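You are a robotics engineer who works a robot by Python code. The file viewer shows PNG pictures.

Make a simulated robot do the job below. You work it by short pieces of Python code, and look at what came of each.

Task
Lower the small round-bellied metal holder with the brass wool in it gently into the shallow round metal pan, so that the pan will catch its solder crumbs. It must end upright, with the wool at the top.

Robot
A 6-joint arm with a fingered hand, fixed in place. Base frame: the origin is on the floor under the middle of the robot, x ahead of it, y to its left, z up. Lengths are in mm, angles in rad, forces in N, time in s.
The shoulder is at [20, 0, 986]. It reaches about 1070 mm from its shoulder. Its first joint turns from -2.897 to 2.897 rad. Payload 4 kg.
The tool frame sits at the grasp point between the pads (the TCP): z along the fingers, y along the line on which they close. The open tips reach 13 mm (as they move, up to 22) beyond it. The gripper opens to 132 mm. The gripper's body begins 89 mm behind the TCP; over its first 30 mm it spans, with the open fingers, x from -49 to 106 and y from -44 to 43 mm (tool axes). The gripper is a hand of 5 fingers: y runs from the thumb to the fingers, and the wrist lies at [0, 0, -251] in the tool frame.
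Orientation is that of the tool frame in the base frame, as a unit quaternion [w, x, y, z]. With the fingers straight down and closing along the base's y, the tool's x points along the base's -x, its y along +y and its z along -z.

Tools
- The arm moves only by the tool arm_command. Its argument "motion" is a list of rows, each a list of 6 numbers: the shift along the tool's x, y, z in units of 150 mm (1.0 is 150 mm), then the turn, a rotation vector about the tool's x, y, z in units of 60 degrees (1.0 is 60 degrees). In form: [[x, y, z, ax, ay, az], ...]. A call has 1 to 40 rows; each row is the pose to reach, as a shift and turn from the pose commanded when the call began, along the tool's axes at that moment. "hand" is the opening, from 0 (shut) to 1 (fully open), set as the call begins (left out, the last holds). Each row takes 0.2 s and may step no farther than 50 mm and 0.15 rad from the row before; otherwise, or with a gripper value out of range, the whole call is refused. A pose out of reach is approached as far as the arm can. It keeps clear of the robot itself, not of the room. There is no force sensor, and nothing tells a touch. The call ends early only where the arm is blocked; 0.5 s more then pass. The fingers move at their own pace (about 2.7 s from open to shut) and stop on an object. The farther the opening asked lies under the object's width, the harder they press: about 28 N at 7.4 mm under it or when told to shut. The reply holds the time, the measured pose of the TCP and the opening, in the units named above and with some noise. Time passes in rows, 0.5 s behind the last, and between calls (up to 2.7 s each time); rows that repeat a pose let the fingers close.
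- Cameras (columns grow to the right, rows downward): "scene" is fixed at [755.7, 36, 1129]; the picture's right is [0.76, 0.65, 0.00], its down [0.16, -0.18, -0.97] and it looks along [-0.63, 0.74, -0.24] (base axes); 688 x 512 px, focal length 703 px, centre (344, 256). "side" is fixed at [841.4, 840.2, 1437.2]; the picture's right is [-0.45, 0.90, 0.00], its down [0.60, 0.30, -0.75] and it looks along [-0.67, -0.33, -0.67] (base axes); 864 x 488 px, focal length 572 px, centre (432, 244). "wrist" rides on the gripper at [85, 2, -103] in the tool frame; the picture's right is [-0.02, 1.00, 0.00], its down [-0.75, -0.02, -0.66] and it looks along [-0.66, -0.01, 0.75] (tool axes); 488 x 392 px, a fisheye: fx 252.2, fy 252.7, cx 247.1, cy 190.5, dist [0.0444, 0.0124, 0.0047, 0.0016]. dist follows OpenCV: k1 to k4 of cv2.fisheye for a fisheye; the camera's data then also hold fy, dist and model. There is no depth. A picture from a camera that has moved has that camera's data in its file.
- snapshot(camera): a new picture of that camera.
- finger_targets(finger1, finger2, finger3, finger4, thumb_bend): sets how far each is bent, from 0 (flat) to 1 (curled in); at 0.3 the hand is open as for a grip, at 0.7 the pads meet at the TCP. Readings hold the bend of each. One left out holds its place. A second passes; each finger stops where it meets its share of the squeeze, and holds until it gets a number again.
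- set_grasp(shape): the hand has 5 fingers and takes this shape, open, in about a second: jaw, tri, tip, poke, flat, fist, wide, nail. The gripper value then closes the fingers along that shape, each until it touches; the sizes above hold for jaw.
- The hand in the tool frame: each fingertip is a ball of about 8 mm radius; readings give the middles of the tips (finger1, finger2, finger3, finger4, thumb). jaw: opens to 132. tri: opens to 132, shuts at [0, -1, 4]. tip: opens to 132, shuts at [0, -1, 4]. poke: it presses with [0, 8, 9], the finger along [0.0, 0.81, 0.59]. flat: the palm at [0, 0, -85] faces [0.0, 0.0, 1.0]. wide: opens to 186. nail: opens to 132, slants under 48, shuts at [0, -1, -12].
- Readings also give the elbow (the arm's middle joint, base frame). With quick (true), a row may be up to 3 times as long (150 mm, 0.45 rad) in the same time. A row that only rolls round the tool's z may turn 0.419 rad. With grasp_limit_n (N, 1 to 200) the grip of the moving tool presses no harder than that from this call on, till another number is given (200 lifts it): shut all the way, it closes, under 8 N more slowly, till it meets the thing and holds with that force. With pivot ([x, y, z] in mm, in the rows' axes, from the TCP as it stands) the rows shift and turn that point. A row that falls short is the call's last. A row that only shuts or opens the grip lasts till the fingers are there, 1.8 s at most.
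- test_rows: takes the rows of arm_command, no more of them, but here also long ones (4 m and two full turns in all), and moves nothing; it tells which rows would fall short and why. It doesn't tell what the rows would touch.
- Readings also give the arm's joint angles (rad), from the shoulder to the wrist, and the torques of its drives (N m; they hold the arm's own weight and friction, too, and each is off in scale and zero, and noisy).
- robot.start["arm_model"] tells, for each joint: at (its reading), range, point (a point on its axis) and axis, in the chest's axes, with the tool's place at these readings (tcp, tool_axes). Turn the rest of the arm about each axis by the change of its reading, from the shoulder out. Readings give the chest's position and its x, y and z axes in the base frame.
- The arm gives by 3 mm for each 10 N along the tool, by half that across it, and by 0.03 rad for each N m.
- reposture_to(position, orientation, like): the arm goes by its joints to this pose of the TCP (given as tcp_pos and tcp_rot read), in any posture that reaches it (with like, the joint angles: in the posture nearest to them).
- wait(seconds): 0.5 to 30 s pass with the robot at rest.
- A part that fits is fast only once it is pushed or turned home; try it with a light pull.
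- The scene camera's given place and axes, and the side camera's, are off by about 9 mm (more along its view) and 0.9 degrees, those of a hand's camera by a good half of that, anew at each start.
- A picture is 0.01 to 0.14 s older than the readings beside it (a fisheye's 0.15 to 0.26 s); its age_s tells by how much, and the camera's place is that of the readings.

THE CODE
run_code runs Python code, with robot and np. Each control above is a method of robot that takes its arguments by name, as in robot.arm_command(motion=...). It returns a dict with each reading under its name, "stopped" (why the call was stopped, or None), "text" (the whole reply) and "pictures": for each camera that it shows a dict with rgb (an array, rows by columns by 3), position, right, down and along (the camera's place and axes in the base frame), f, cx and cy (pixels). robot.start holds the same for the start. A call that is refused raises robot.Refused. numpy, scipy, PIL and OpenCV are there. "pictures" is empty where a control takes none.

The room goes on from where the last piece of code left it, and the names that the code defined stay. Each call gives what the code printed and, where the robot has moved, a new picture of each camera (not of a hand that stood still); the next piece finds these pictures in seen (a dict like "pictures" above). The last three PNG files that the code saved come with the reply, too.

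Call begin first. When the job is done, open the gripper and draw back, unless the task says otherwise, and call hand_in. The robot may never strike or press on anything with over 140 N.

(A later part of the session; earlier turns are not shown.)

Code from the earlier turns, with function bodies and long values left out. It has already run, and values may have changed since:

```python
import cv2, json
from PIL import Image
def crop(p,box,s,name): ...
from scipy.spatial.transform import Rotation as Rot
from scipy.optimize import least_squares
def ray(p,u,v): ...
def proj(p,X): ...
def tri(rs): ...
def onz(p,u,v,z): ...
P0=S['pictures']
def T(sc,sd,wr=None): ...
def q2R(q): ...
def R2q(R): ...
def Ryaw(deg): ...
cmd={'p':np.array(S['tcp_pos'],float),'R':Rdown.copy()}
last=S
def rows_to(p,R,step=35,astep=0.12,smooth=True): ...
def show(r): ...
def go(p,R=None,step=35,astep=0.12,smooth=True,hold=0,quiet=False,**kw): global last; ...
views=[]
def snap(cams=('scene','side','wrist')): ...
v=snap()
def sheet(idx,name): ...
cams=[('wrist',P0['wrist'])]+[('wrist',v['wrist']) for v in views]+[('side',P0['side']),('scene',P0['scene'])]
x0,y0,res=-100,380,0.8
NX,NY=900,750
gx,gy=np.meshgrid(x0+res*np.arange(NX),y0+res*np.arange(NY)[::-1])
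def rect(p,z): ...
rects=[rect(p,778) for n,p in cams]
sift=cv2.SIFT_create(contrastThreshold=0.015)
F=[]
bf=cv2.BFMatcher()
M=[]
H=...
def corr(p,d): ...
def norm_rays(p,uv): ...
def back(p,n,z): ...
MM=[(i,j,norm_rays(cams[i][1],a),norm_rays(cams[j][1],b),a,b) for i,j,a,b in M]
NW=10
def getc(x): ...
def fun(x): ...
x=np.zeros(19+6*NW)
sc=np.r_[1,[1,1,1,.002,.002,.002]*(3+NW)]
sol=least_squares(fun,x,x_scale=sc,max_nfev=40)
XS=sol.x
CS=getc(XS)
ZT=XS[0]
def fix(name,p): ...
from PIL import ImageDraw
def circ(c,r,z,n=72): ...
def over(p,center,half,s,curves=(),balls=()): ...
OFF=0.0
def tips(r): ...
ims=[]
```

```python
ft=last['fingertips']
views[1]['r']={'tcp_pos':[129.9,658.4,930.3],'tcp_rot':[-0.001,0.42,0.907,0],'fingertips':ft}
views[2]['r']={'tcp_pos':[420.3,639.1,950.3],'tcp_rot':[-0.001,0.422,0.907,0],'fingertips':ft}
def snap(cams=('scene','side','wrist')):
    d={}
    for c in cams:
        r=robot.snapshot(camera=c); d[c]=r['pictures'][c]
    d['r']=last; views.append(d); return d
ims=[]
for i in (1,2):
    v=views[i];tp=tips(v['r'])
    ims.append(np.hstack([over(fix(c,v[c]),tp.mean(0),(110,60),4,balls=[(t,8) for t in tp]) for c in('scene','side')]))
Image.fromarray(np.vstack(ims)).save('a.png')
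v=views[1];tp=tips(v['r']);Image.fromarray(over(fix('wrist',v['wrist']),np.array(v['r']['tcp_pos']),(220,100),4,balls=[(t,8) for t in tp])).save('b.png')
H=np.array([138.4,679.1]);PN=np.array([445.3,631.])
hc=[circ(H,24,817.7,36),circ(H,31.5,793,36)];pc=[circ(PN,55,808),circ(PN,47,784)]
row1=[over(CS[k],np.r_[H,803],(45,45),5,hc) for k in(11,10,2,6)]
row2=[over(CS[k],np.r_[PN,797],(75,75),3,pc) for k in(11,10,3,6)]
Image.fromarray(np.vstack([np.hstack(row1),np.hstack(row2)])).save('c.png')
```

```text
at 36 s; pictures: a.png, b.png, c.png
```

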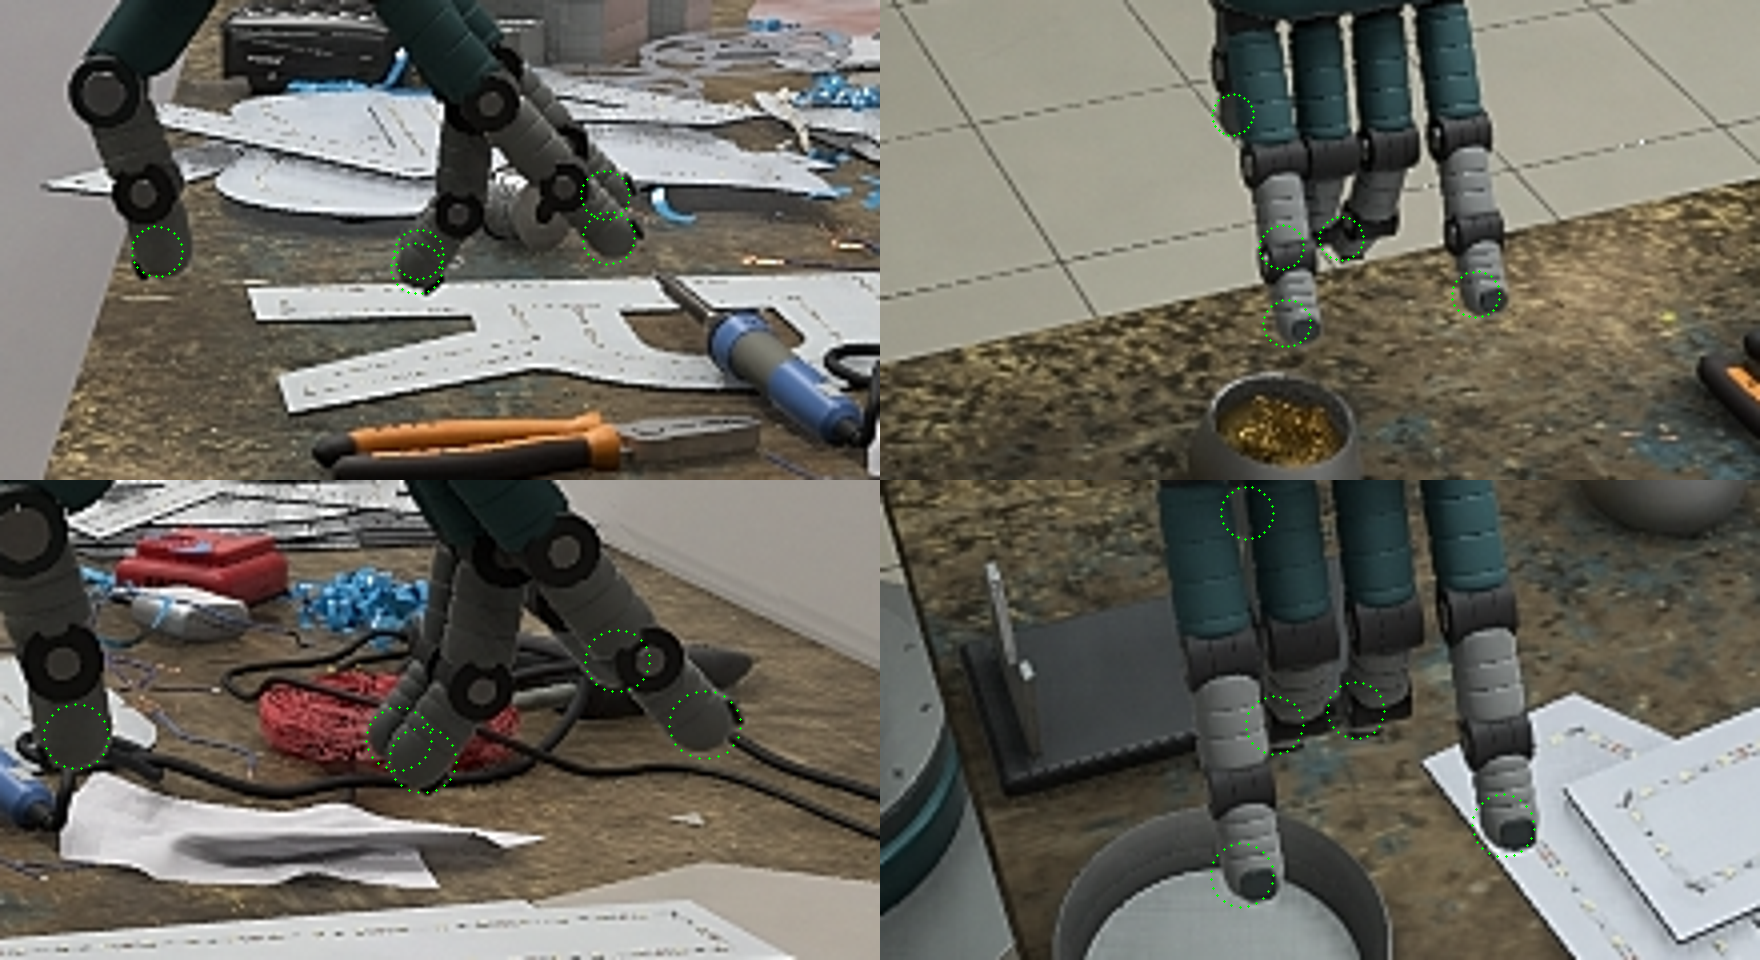

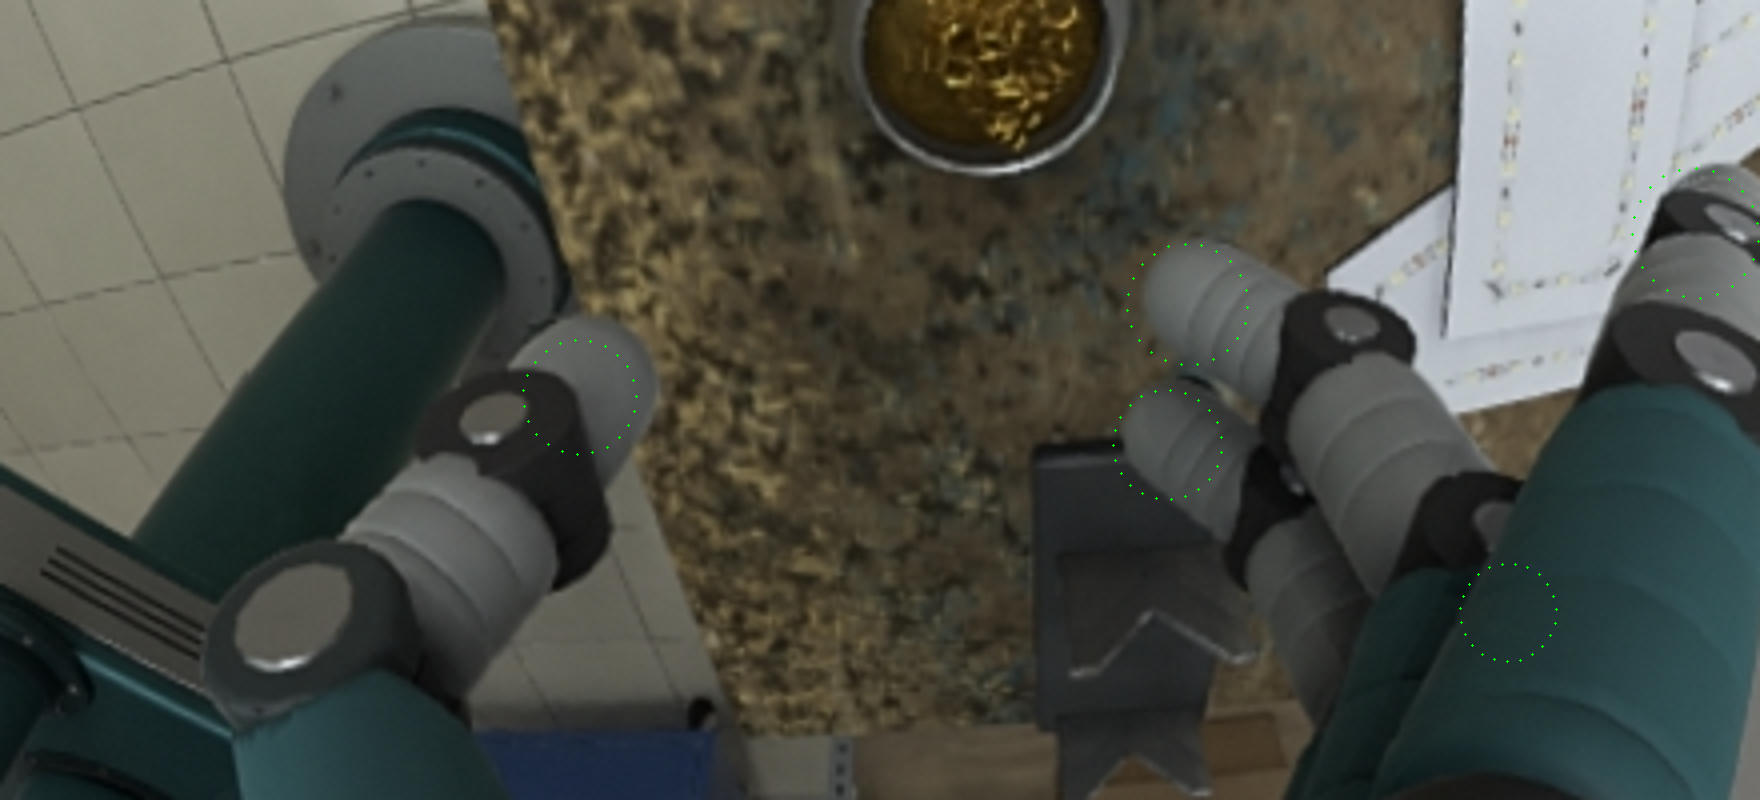

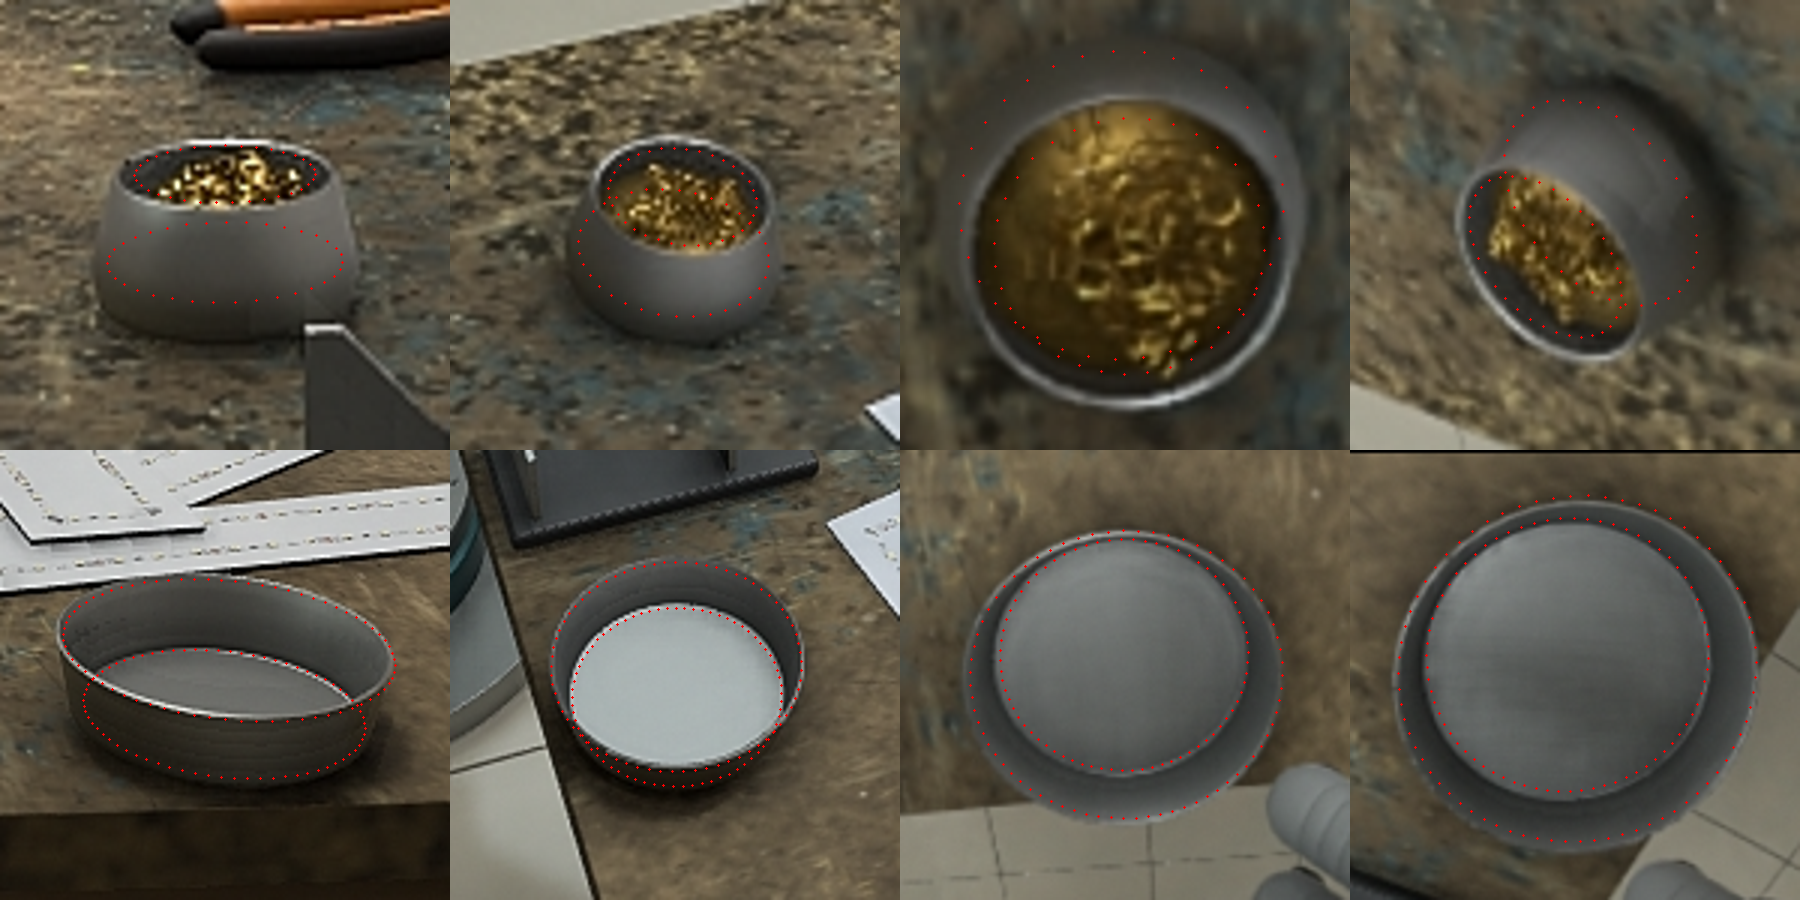

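```python
r=go([138.4,679.1,900],Ryaw(-50),hand=0.72,hold=1,quiet=True)
r=go([138.4,679.1,850],step=20,hold=2); v=snap()
avg=dict(CS[11]);avg['rgb']=np.mean([w['scene']['rgb'] for w in views[:9]],0).astype(np.uint8)
prof=[(0,31),(5,34),(12,35.5),(20,34.3),(28,32),(35.7,28.7)]
hc=[circ(H,rr,ZT+h,48) for h,rr in prof]
a=over(avg,np.r_[H,800],(36,28),14);b=over(avg,np.r_[H,800],(36,28),14,hc)
Image.fromarray(np.hstack([a,b])).save('a.png')
tp=tips(r)
Image.fromarray(over(fix('wrist',v['wrist']),np.r_[H,830],(160,110),4,[hc[2],hc[-1]],balls=[(t,8) for t in tp])).save('b.png')
Image.fromarray(np.hstack([over(fix(c,v[c]),np.r_[H,830],(90,70),5,[hc[-1]],balls=[(t,8) for t in tp]) for c in('scene','side')])).save('c.png')
```

```text
{'time': 39.0, 'stopped': None, 'tcp_pos': [139.0, 677.3, 849.4], 'tcp_rot': [0.001, 0.423, 0.906, -0.001], 'opening': 93.7, 'bend': [0.02, 0.41, 0.41, 0.02, 0.42], 'joint angles': [-1.398, 0.843, 0.0, 1.293, 0.002, 1.009, 0.696], 'joint torques': [1.39, -32.54, -1.56, -8.06, 0.26, 0.15, 0.04]}
 tips [[34.8, 101.3, -11.1], [11.7, 56.1, 5.9], [-12.1, 55.7, 6.1], [-35.4, 101.0, -11.3], [0.2, -57.4, 2.9]]
at 39 s; pictures: scene, wrist, side, b.png, c.png
```

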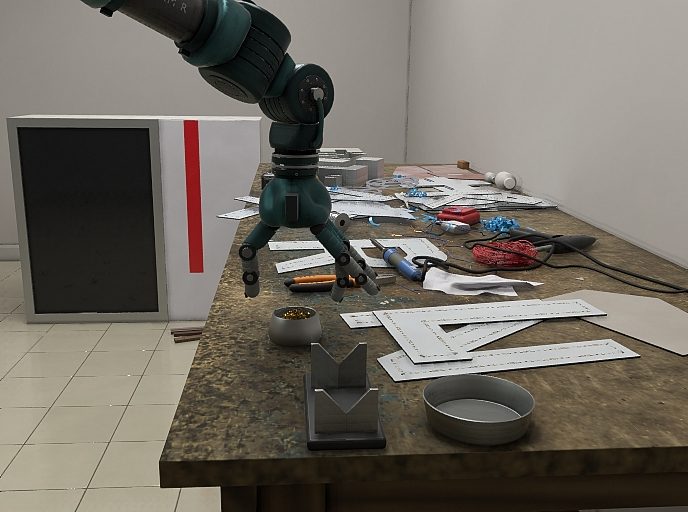

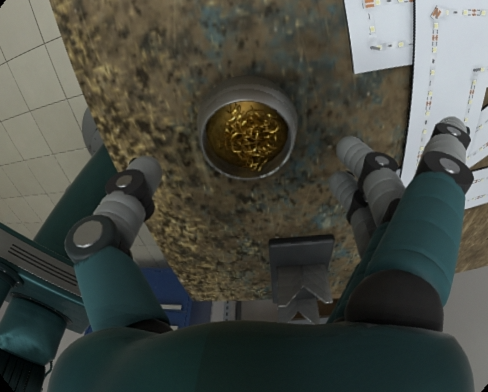

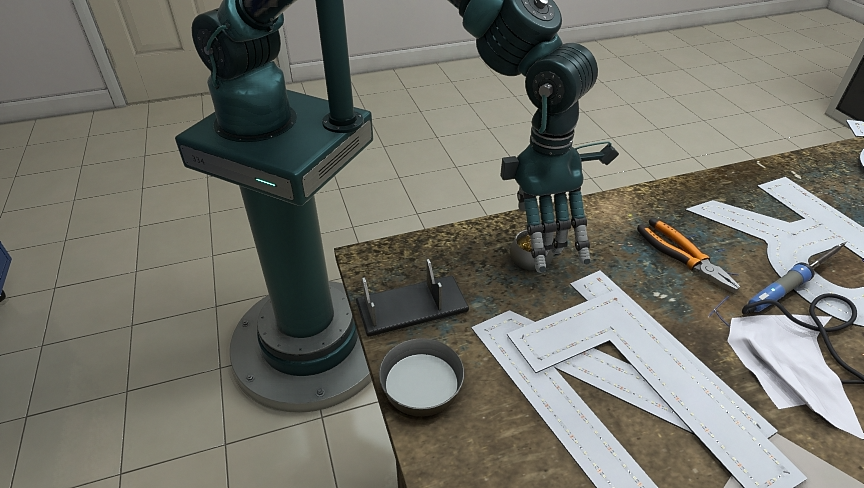

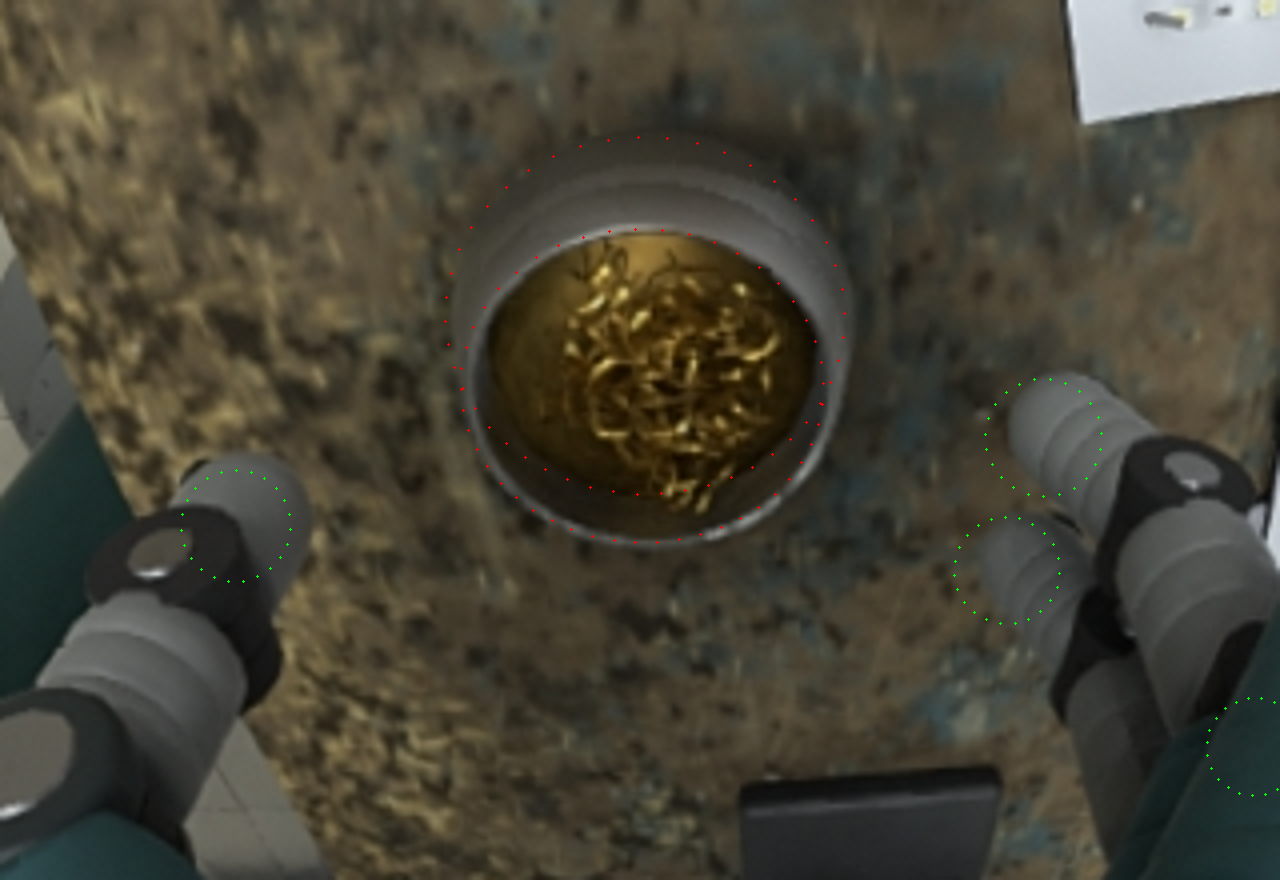

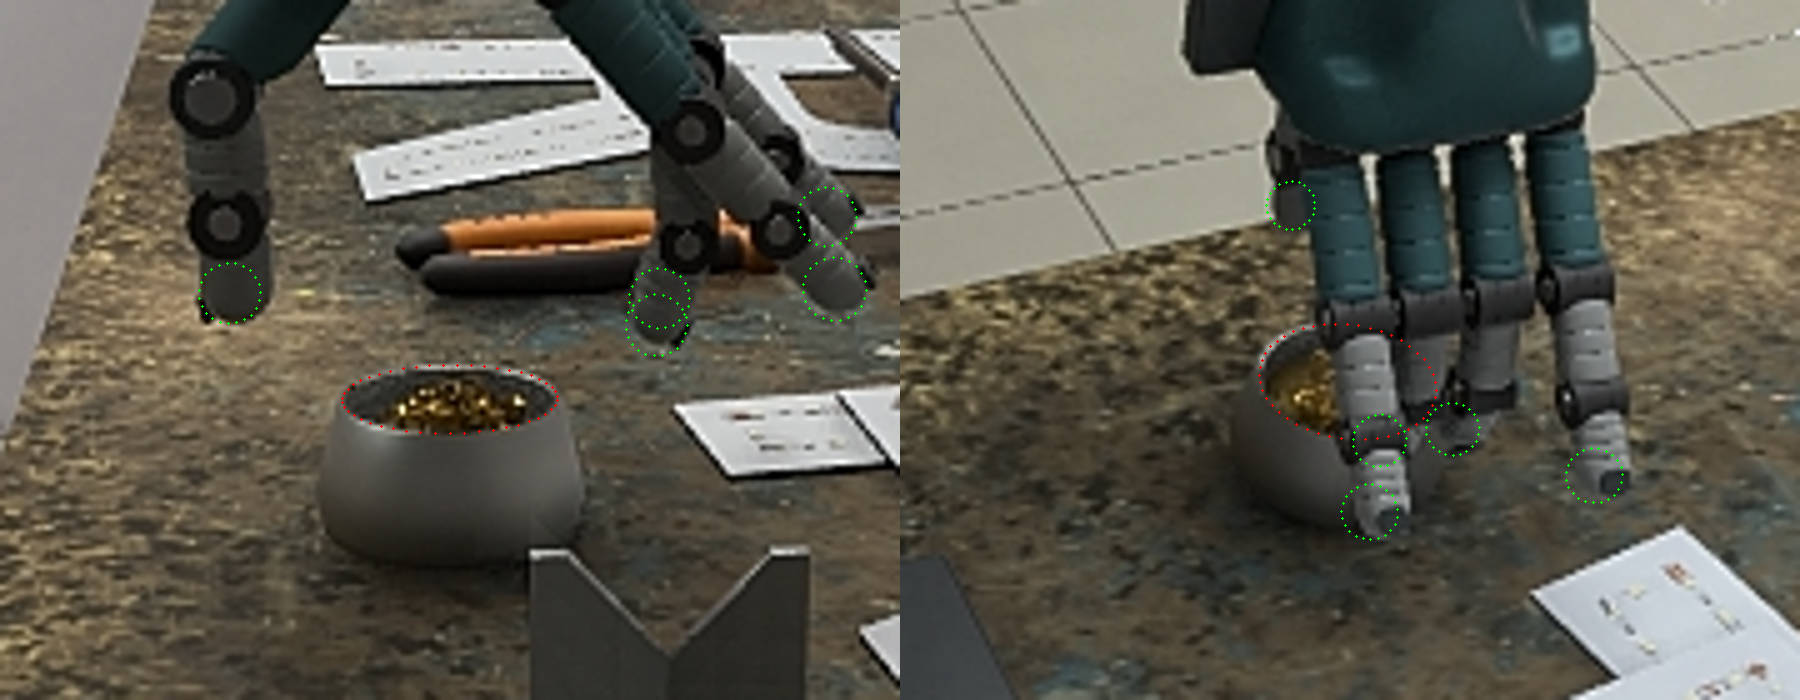

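View /workdir/runs/start0/a.png

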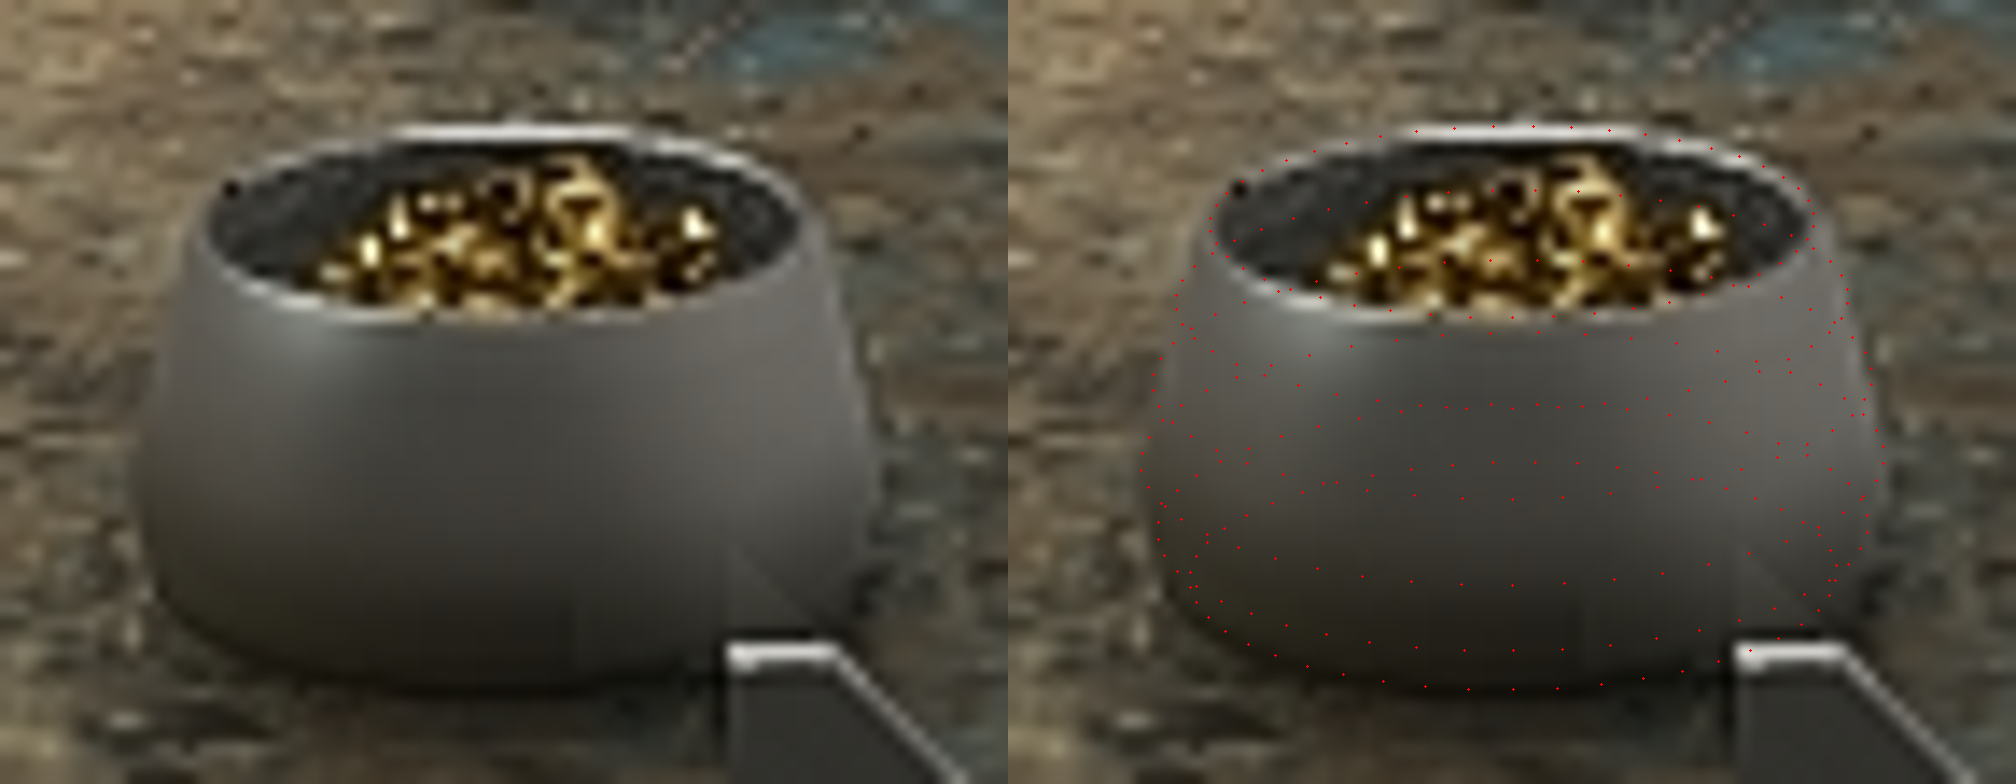

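```python
r=go([138.0,680.0,813.5],step=10,hold=3); v=snap()
tp=tips(r);print(tp)
hg=circ(H,33,807,48)
Image.fromarray(over(fix('wrist',v['wrist']),np.r_[H,810],(160,110),4,[hg,hc[-1]],balls=[(t,8) for t in tp])).save('b.png')
Image.fromarray(np.hstack([over(fix(c,v[c]),np.r_[H,820],(90,70),5,[hc[-1]],balls=[(t,8) for t in tp]) for c in('scene','side')])).save('c.png')
```

```text
{'time': 41.1, 'stopped': None, 'tcp_pos': [138.5, 679.9, 813.3], 'tcp_rot': [0.001, 0.423, 0.906, -0.001], 'opening': 93.7, 'bend': [0.02, 0.41, 0.41, 0.02, 0.42], 'joint angles': [-1.4, 0.885, 0.0, 1.312, 0.002, 0.948, 0.698], 'joint torques': [0.27, -33.88, -1.0, -8.27, 0.21, 0.32, 0.1]}
 tips [[34.8, 101.3, -11.1], [11.7, 56.1, 5.9], [-12.1, 55.7, 6.1], [-35.4, 101.0, -11.3], [0.2, -57.4, 2.9]]
[[193.808  771.6494 824.2096]
 [174.0031 724.8735 807.3147]
 [188.9776 706.3698 807.1784]
 [238.6502 717.6383 824.5965]
 [ 94.3683 643.1916 810.4549]]
at 41 s; pictures: scene, wrist, side, b.png, c.png
```

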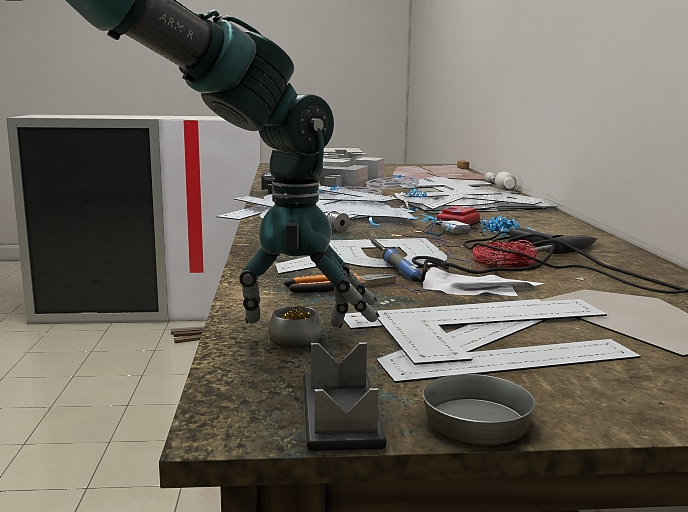

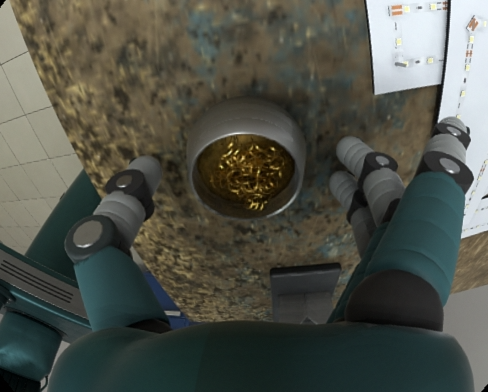

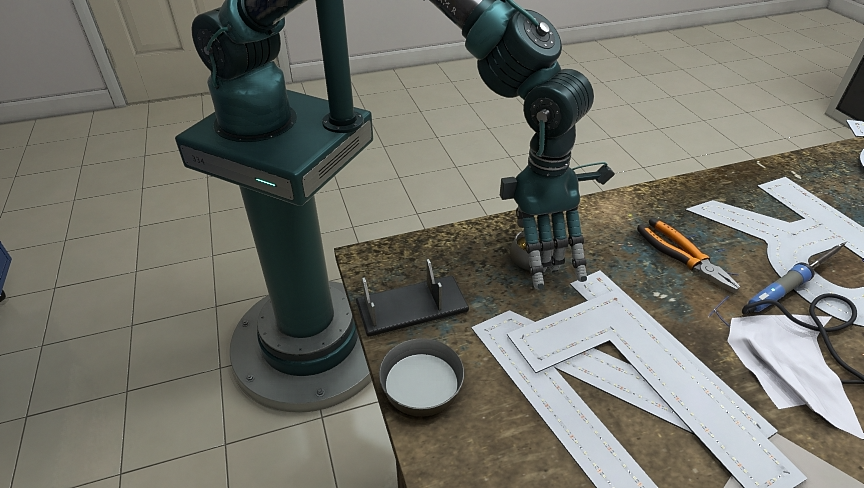

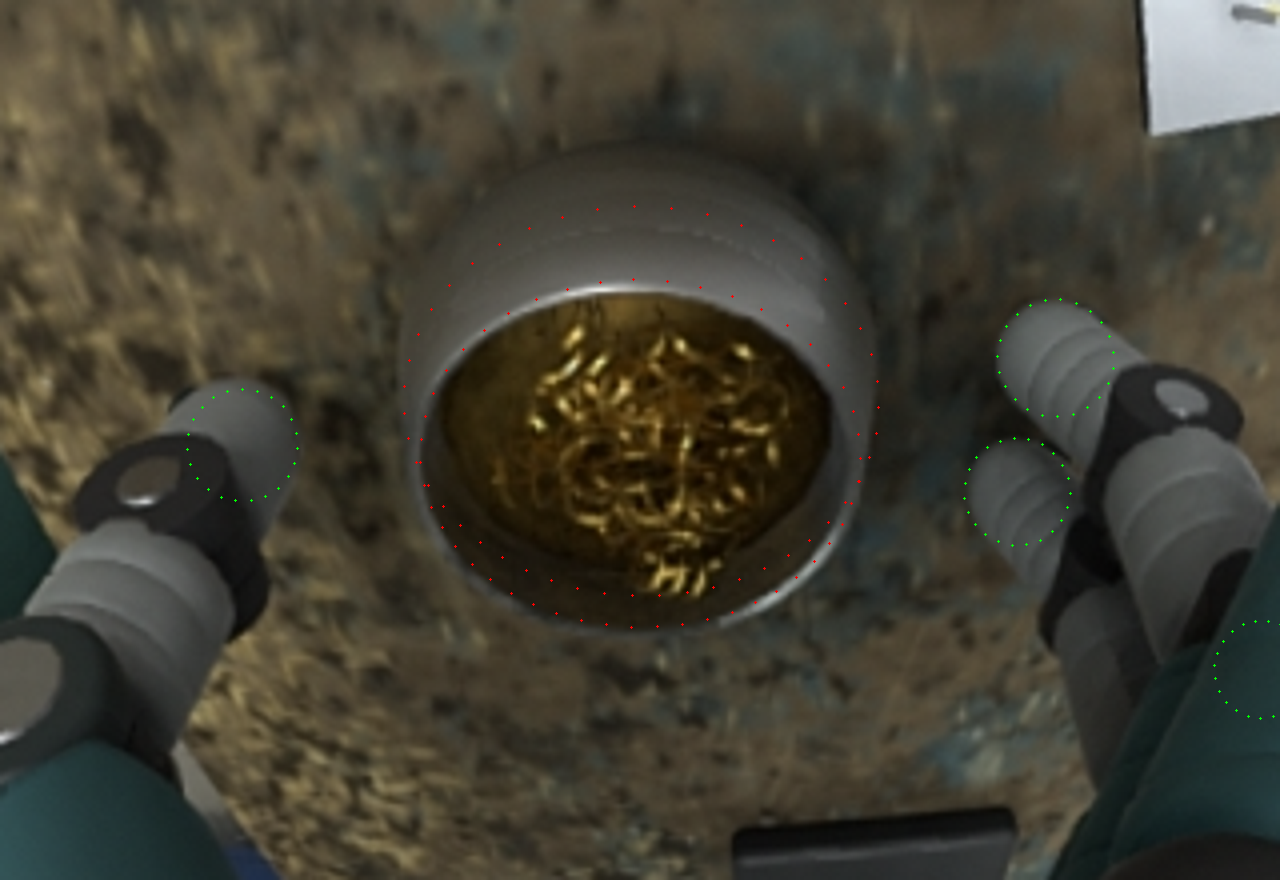

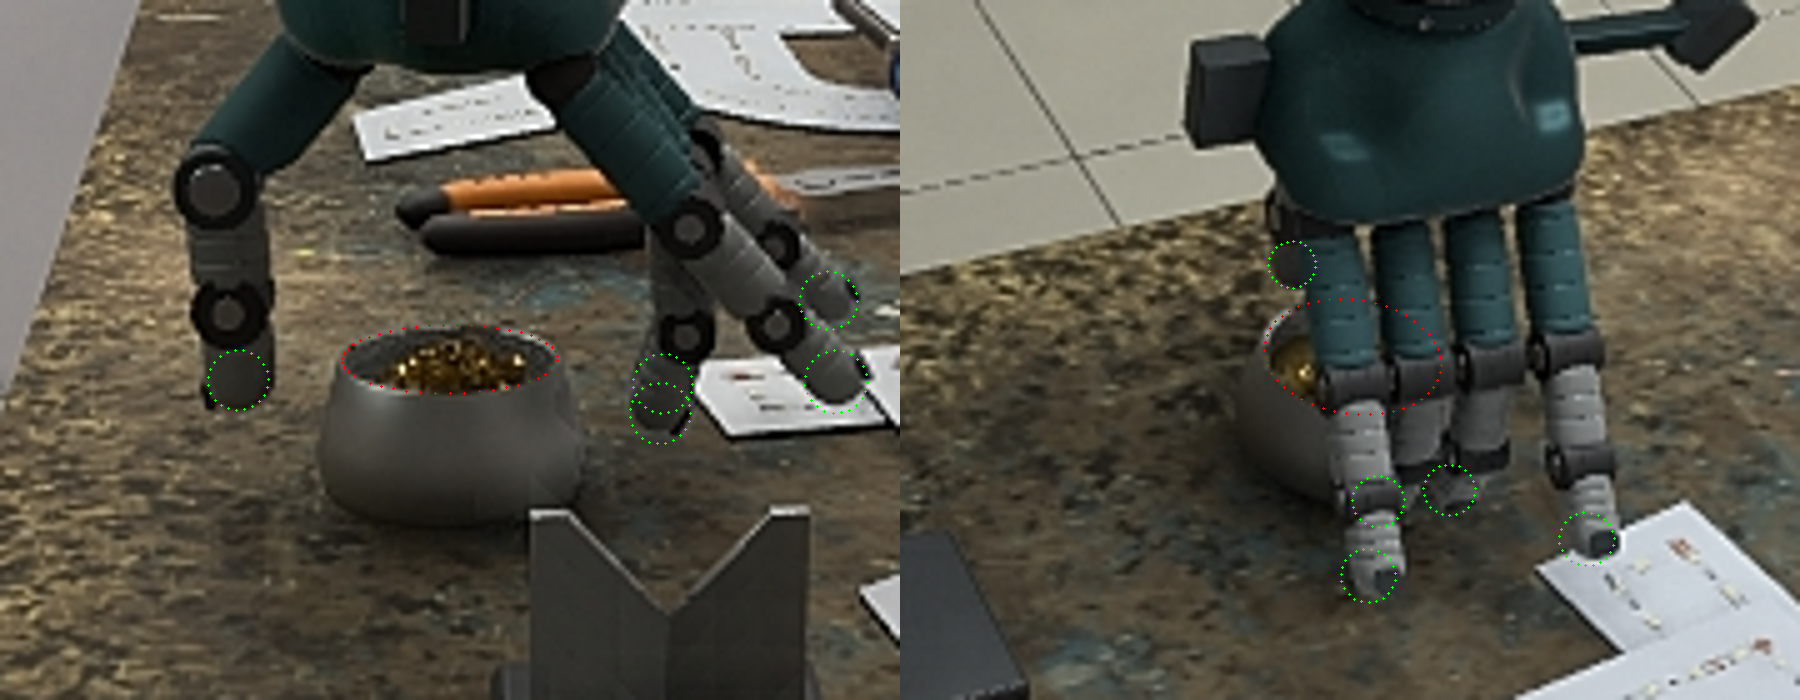

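```python
r=go([138.4,679.8,813.0],hand=0.56,hold=4)
r=go(cmd['p'],hand=0.0,grasp_limit_n=12,hold=8); print(r['text']); v=snap()
tp=tips(r);print(tp); G=dict(r)
def look(c,z,curves=(),name='c.png'):
    v=views[-1];tp=tips(v['r'])
    Image.fromarray(np.hstack([over(fix(k,v[k]),np.r_[c,z],(90,70),5,curves) for k in('scene','side')])).save(name)
    Image.fromarray(over(fix('wrist',v['wrist']),np.array(v['r']['tcp_pos']),(160,130),4,curves)).save('b.png')
look(H,820,[hc[-1]])
```

```text
{'time': 43.3, 'stopped': None, 'tcp_pos': [138.5, 679.9, 813.3], 'tcp_rot': [0.001, 0.423, 0.906, -0.001], 'opening': 74.9, 'bend': [0.03, 0.48, 0.48, 0.03, 0.47], 'joint angles': [-1.4, 0.885, 0.0, 1.312, 0.002, 0.948, 0.698], 'joint torques': [0.47, -33.4, -1.12, -8.28, 0.32, 0.41, -0.13]}
 tips [[35.1, 99.9, -9.8], [11.8, 44.3, 5.4], [-12.6, 43.4, 4.9], [-35.0, 99.9, -10.0], [0.5, -47.7, 3.0]]
{'time': 46.5, 'stopped': None, 'tcp_pos': [138.5, 679.9, 813.3], 'tcp_rot': [0.001, 0.423, 0.906, -0.001], 'opening': 53.6, 'bend': [0.26, 0.55, 0.54, 0.26, 0.53], 'joint angles': [-1.4, 0.885, 0.0, 1.312, 0.002, 0.948, 0.698], 'joint torques': [0.17, -32.99, -0.23, -8.0, 0.1, 0.36, 0.11]}
 tips [[35.2, 78.0, 3.9], [12.3, 32.5, 4.7], [-11.7, 33.7, 5.3], [-35.0, 77.9, 3.5], [-0.7, -39.0, 3.2]]
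time: 46.5
tcp_pos: [138.5, 679.9, 813.3]
tcp_rot: [0.001, 0.423, 0.906, -0.001]
opening: 53.6
shape: tri
bend: [0.26, 0.55, 0.54, 0.26, 0.53]
fingertips: [[35.2, 78.0, 3.9], [12.3, 32.5, 4.7], [-11.7, 33.7, 5.3], [-35.0, 77.9, 3.5], [-0.7, -39.0, 3.2]]
joint angles: [-1.4, 0.885, 0.0, 1.312, 0.002, 0.948, 0.698]
joint torques: [0.17, -32.99, -0.23, -8.0, 0.1, 0.36, 0.11]
elbow: [87.0, 372.0, 1241.7]
joints allow a turn about the tool's z of: [2.269, -3.665]
chest position: [1.0, -0.7, 984.4]
chest axes: [[1.0, 0.0, 0.0], [0.0, 1.0, 0.0], [0.0, 0.0, 1.0]]
[[175.7026 756.9562 809.2311]
 [155.5236 710.1842 808.5359]
 [171.8535 692.5534 807.9986]
 [220.6979 703.0741 809.8178]
 [109.0529 654.3146 810.1396]]
at 47 s; pictures: scene, wrist, side, c.png, b.png
```

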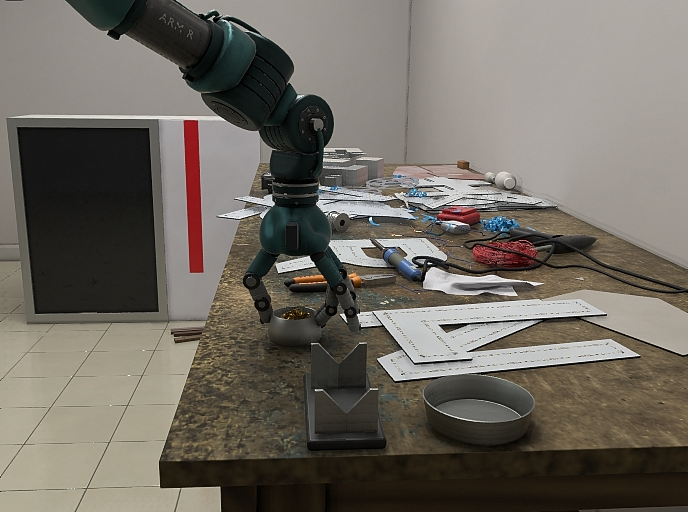

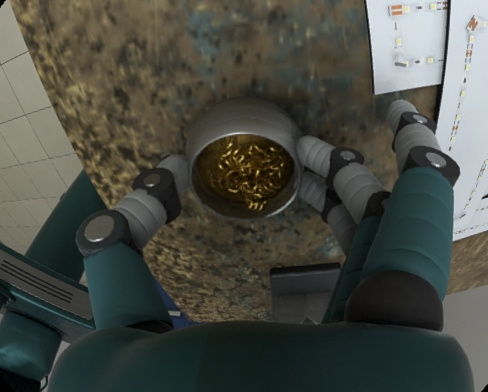

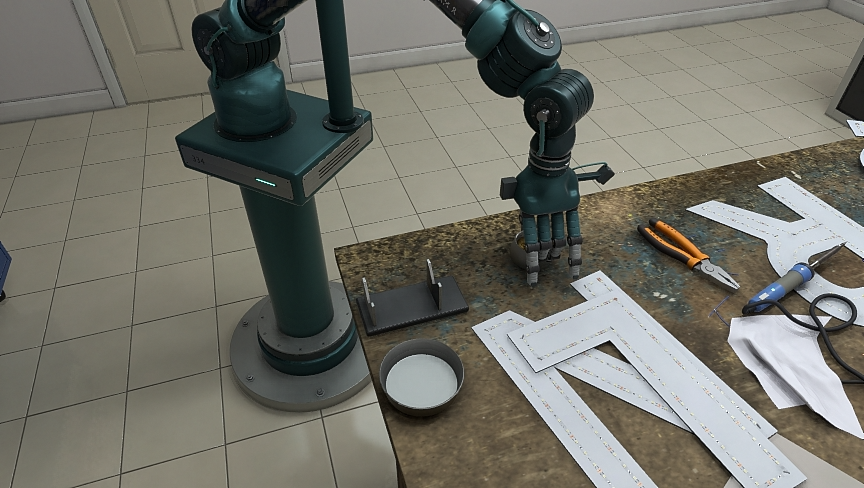

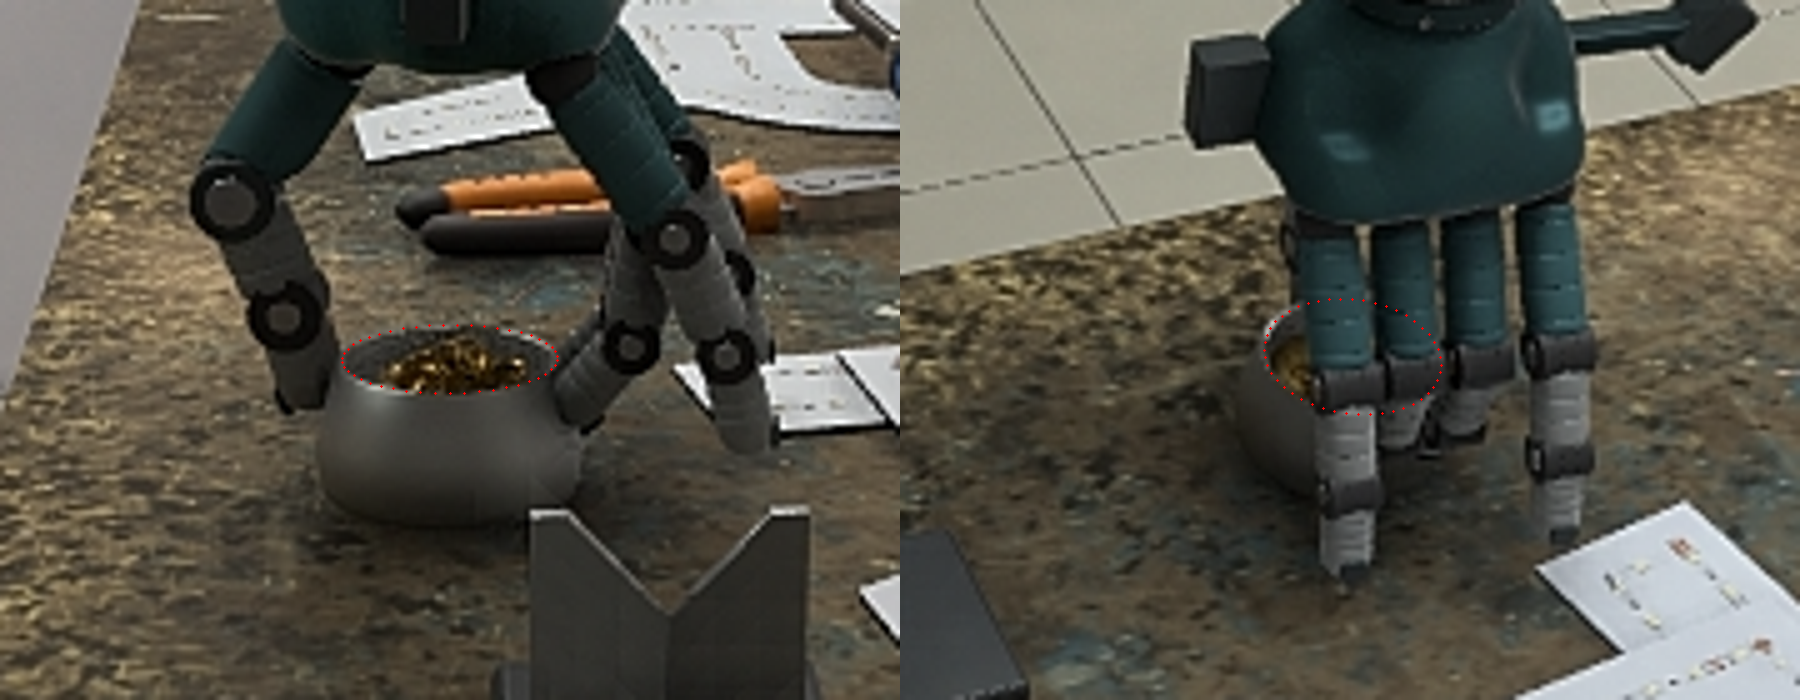

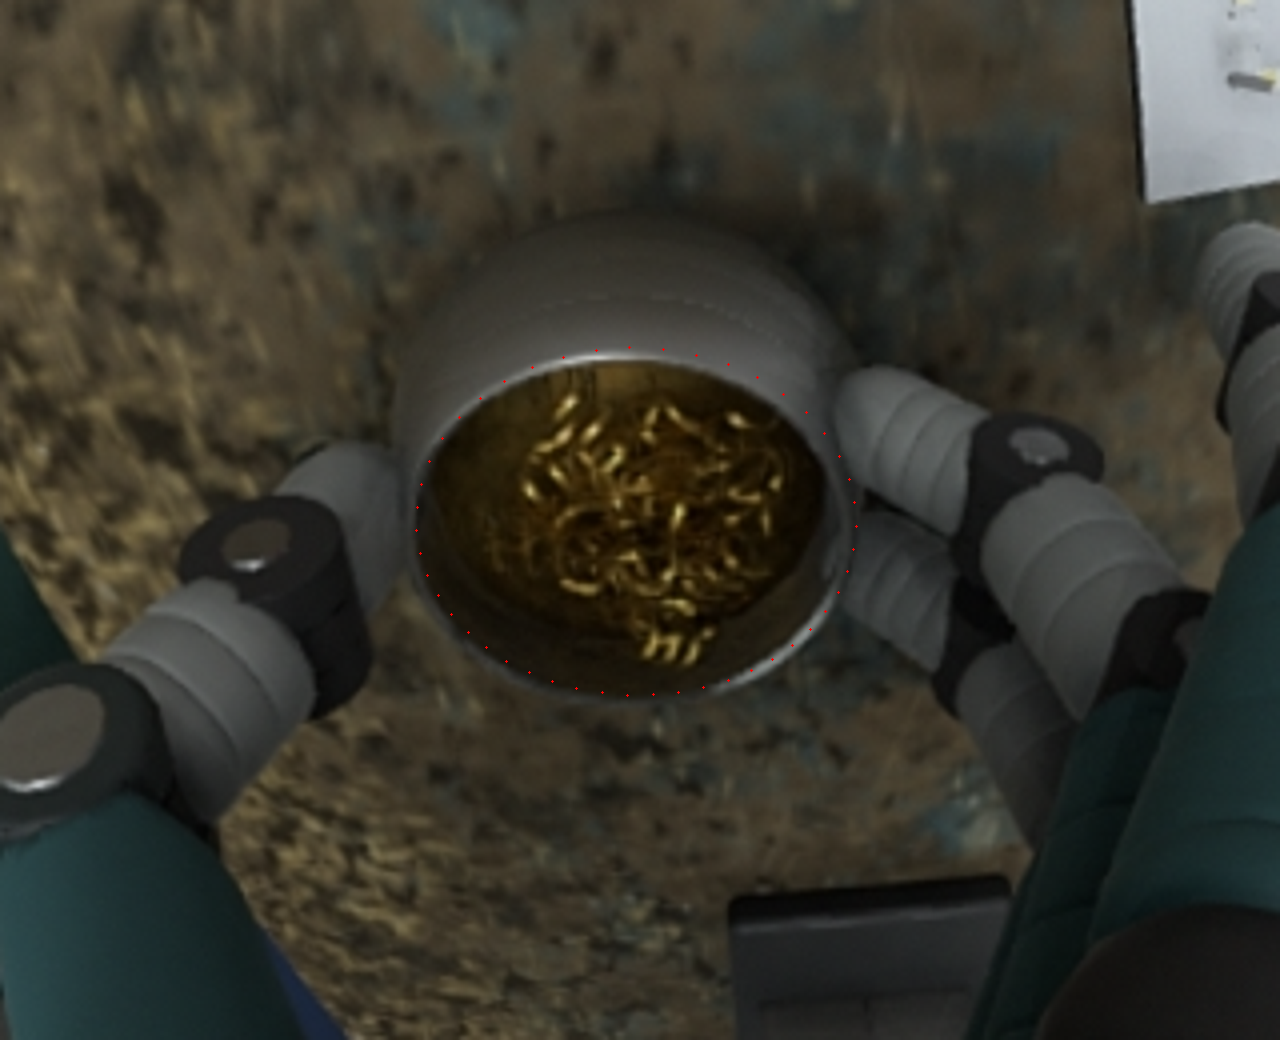

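```python
r=go(cmd['p']+[0,0,15],step=4,hold=4); v=snap()
def rimnow(r):
    d=np.array(r['tcp_pos'])-np.array(G['tcp_pos']); return [hc[-1]+d,hc[0]+d]
look(H,830,rimnow(r))
```

```text
{'time': 48.8, 'stopped': None, 'tcp_pos': [139.7, 678.8, 828.6], 'tcp_rot': [0.001, 0.423, 0.906, -0.001], 'opening': 53.5, 'bend': [0.26, 0.55, 0.54, 0.26, 0.53], 'joint angles': [-1.398, 0.867, 0.0, 1.307, 0.002, 0.97, 0.696], 'joint torques': [0.18, -33.74, -1.14, -8.93, 0.14, 0.49, -0.09]}
 tips [[35.2, 78.0, 3.9], [12.3, 32.5, 4.7], [-11.7, 33.7, 5.3], [-35.0, 77.9, 3.5], [-0.7, -39.0, 3.2]]
at 49 s; pictures: scene, wrist, side, c.png, b.png
```

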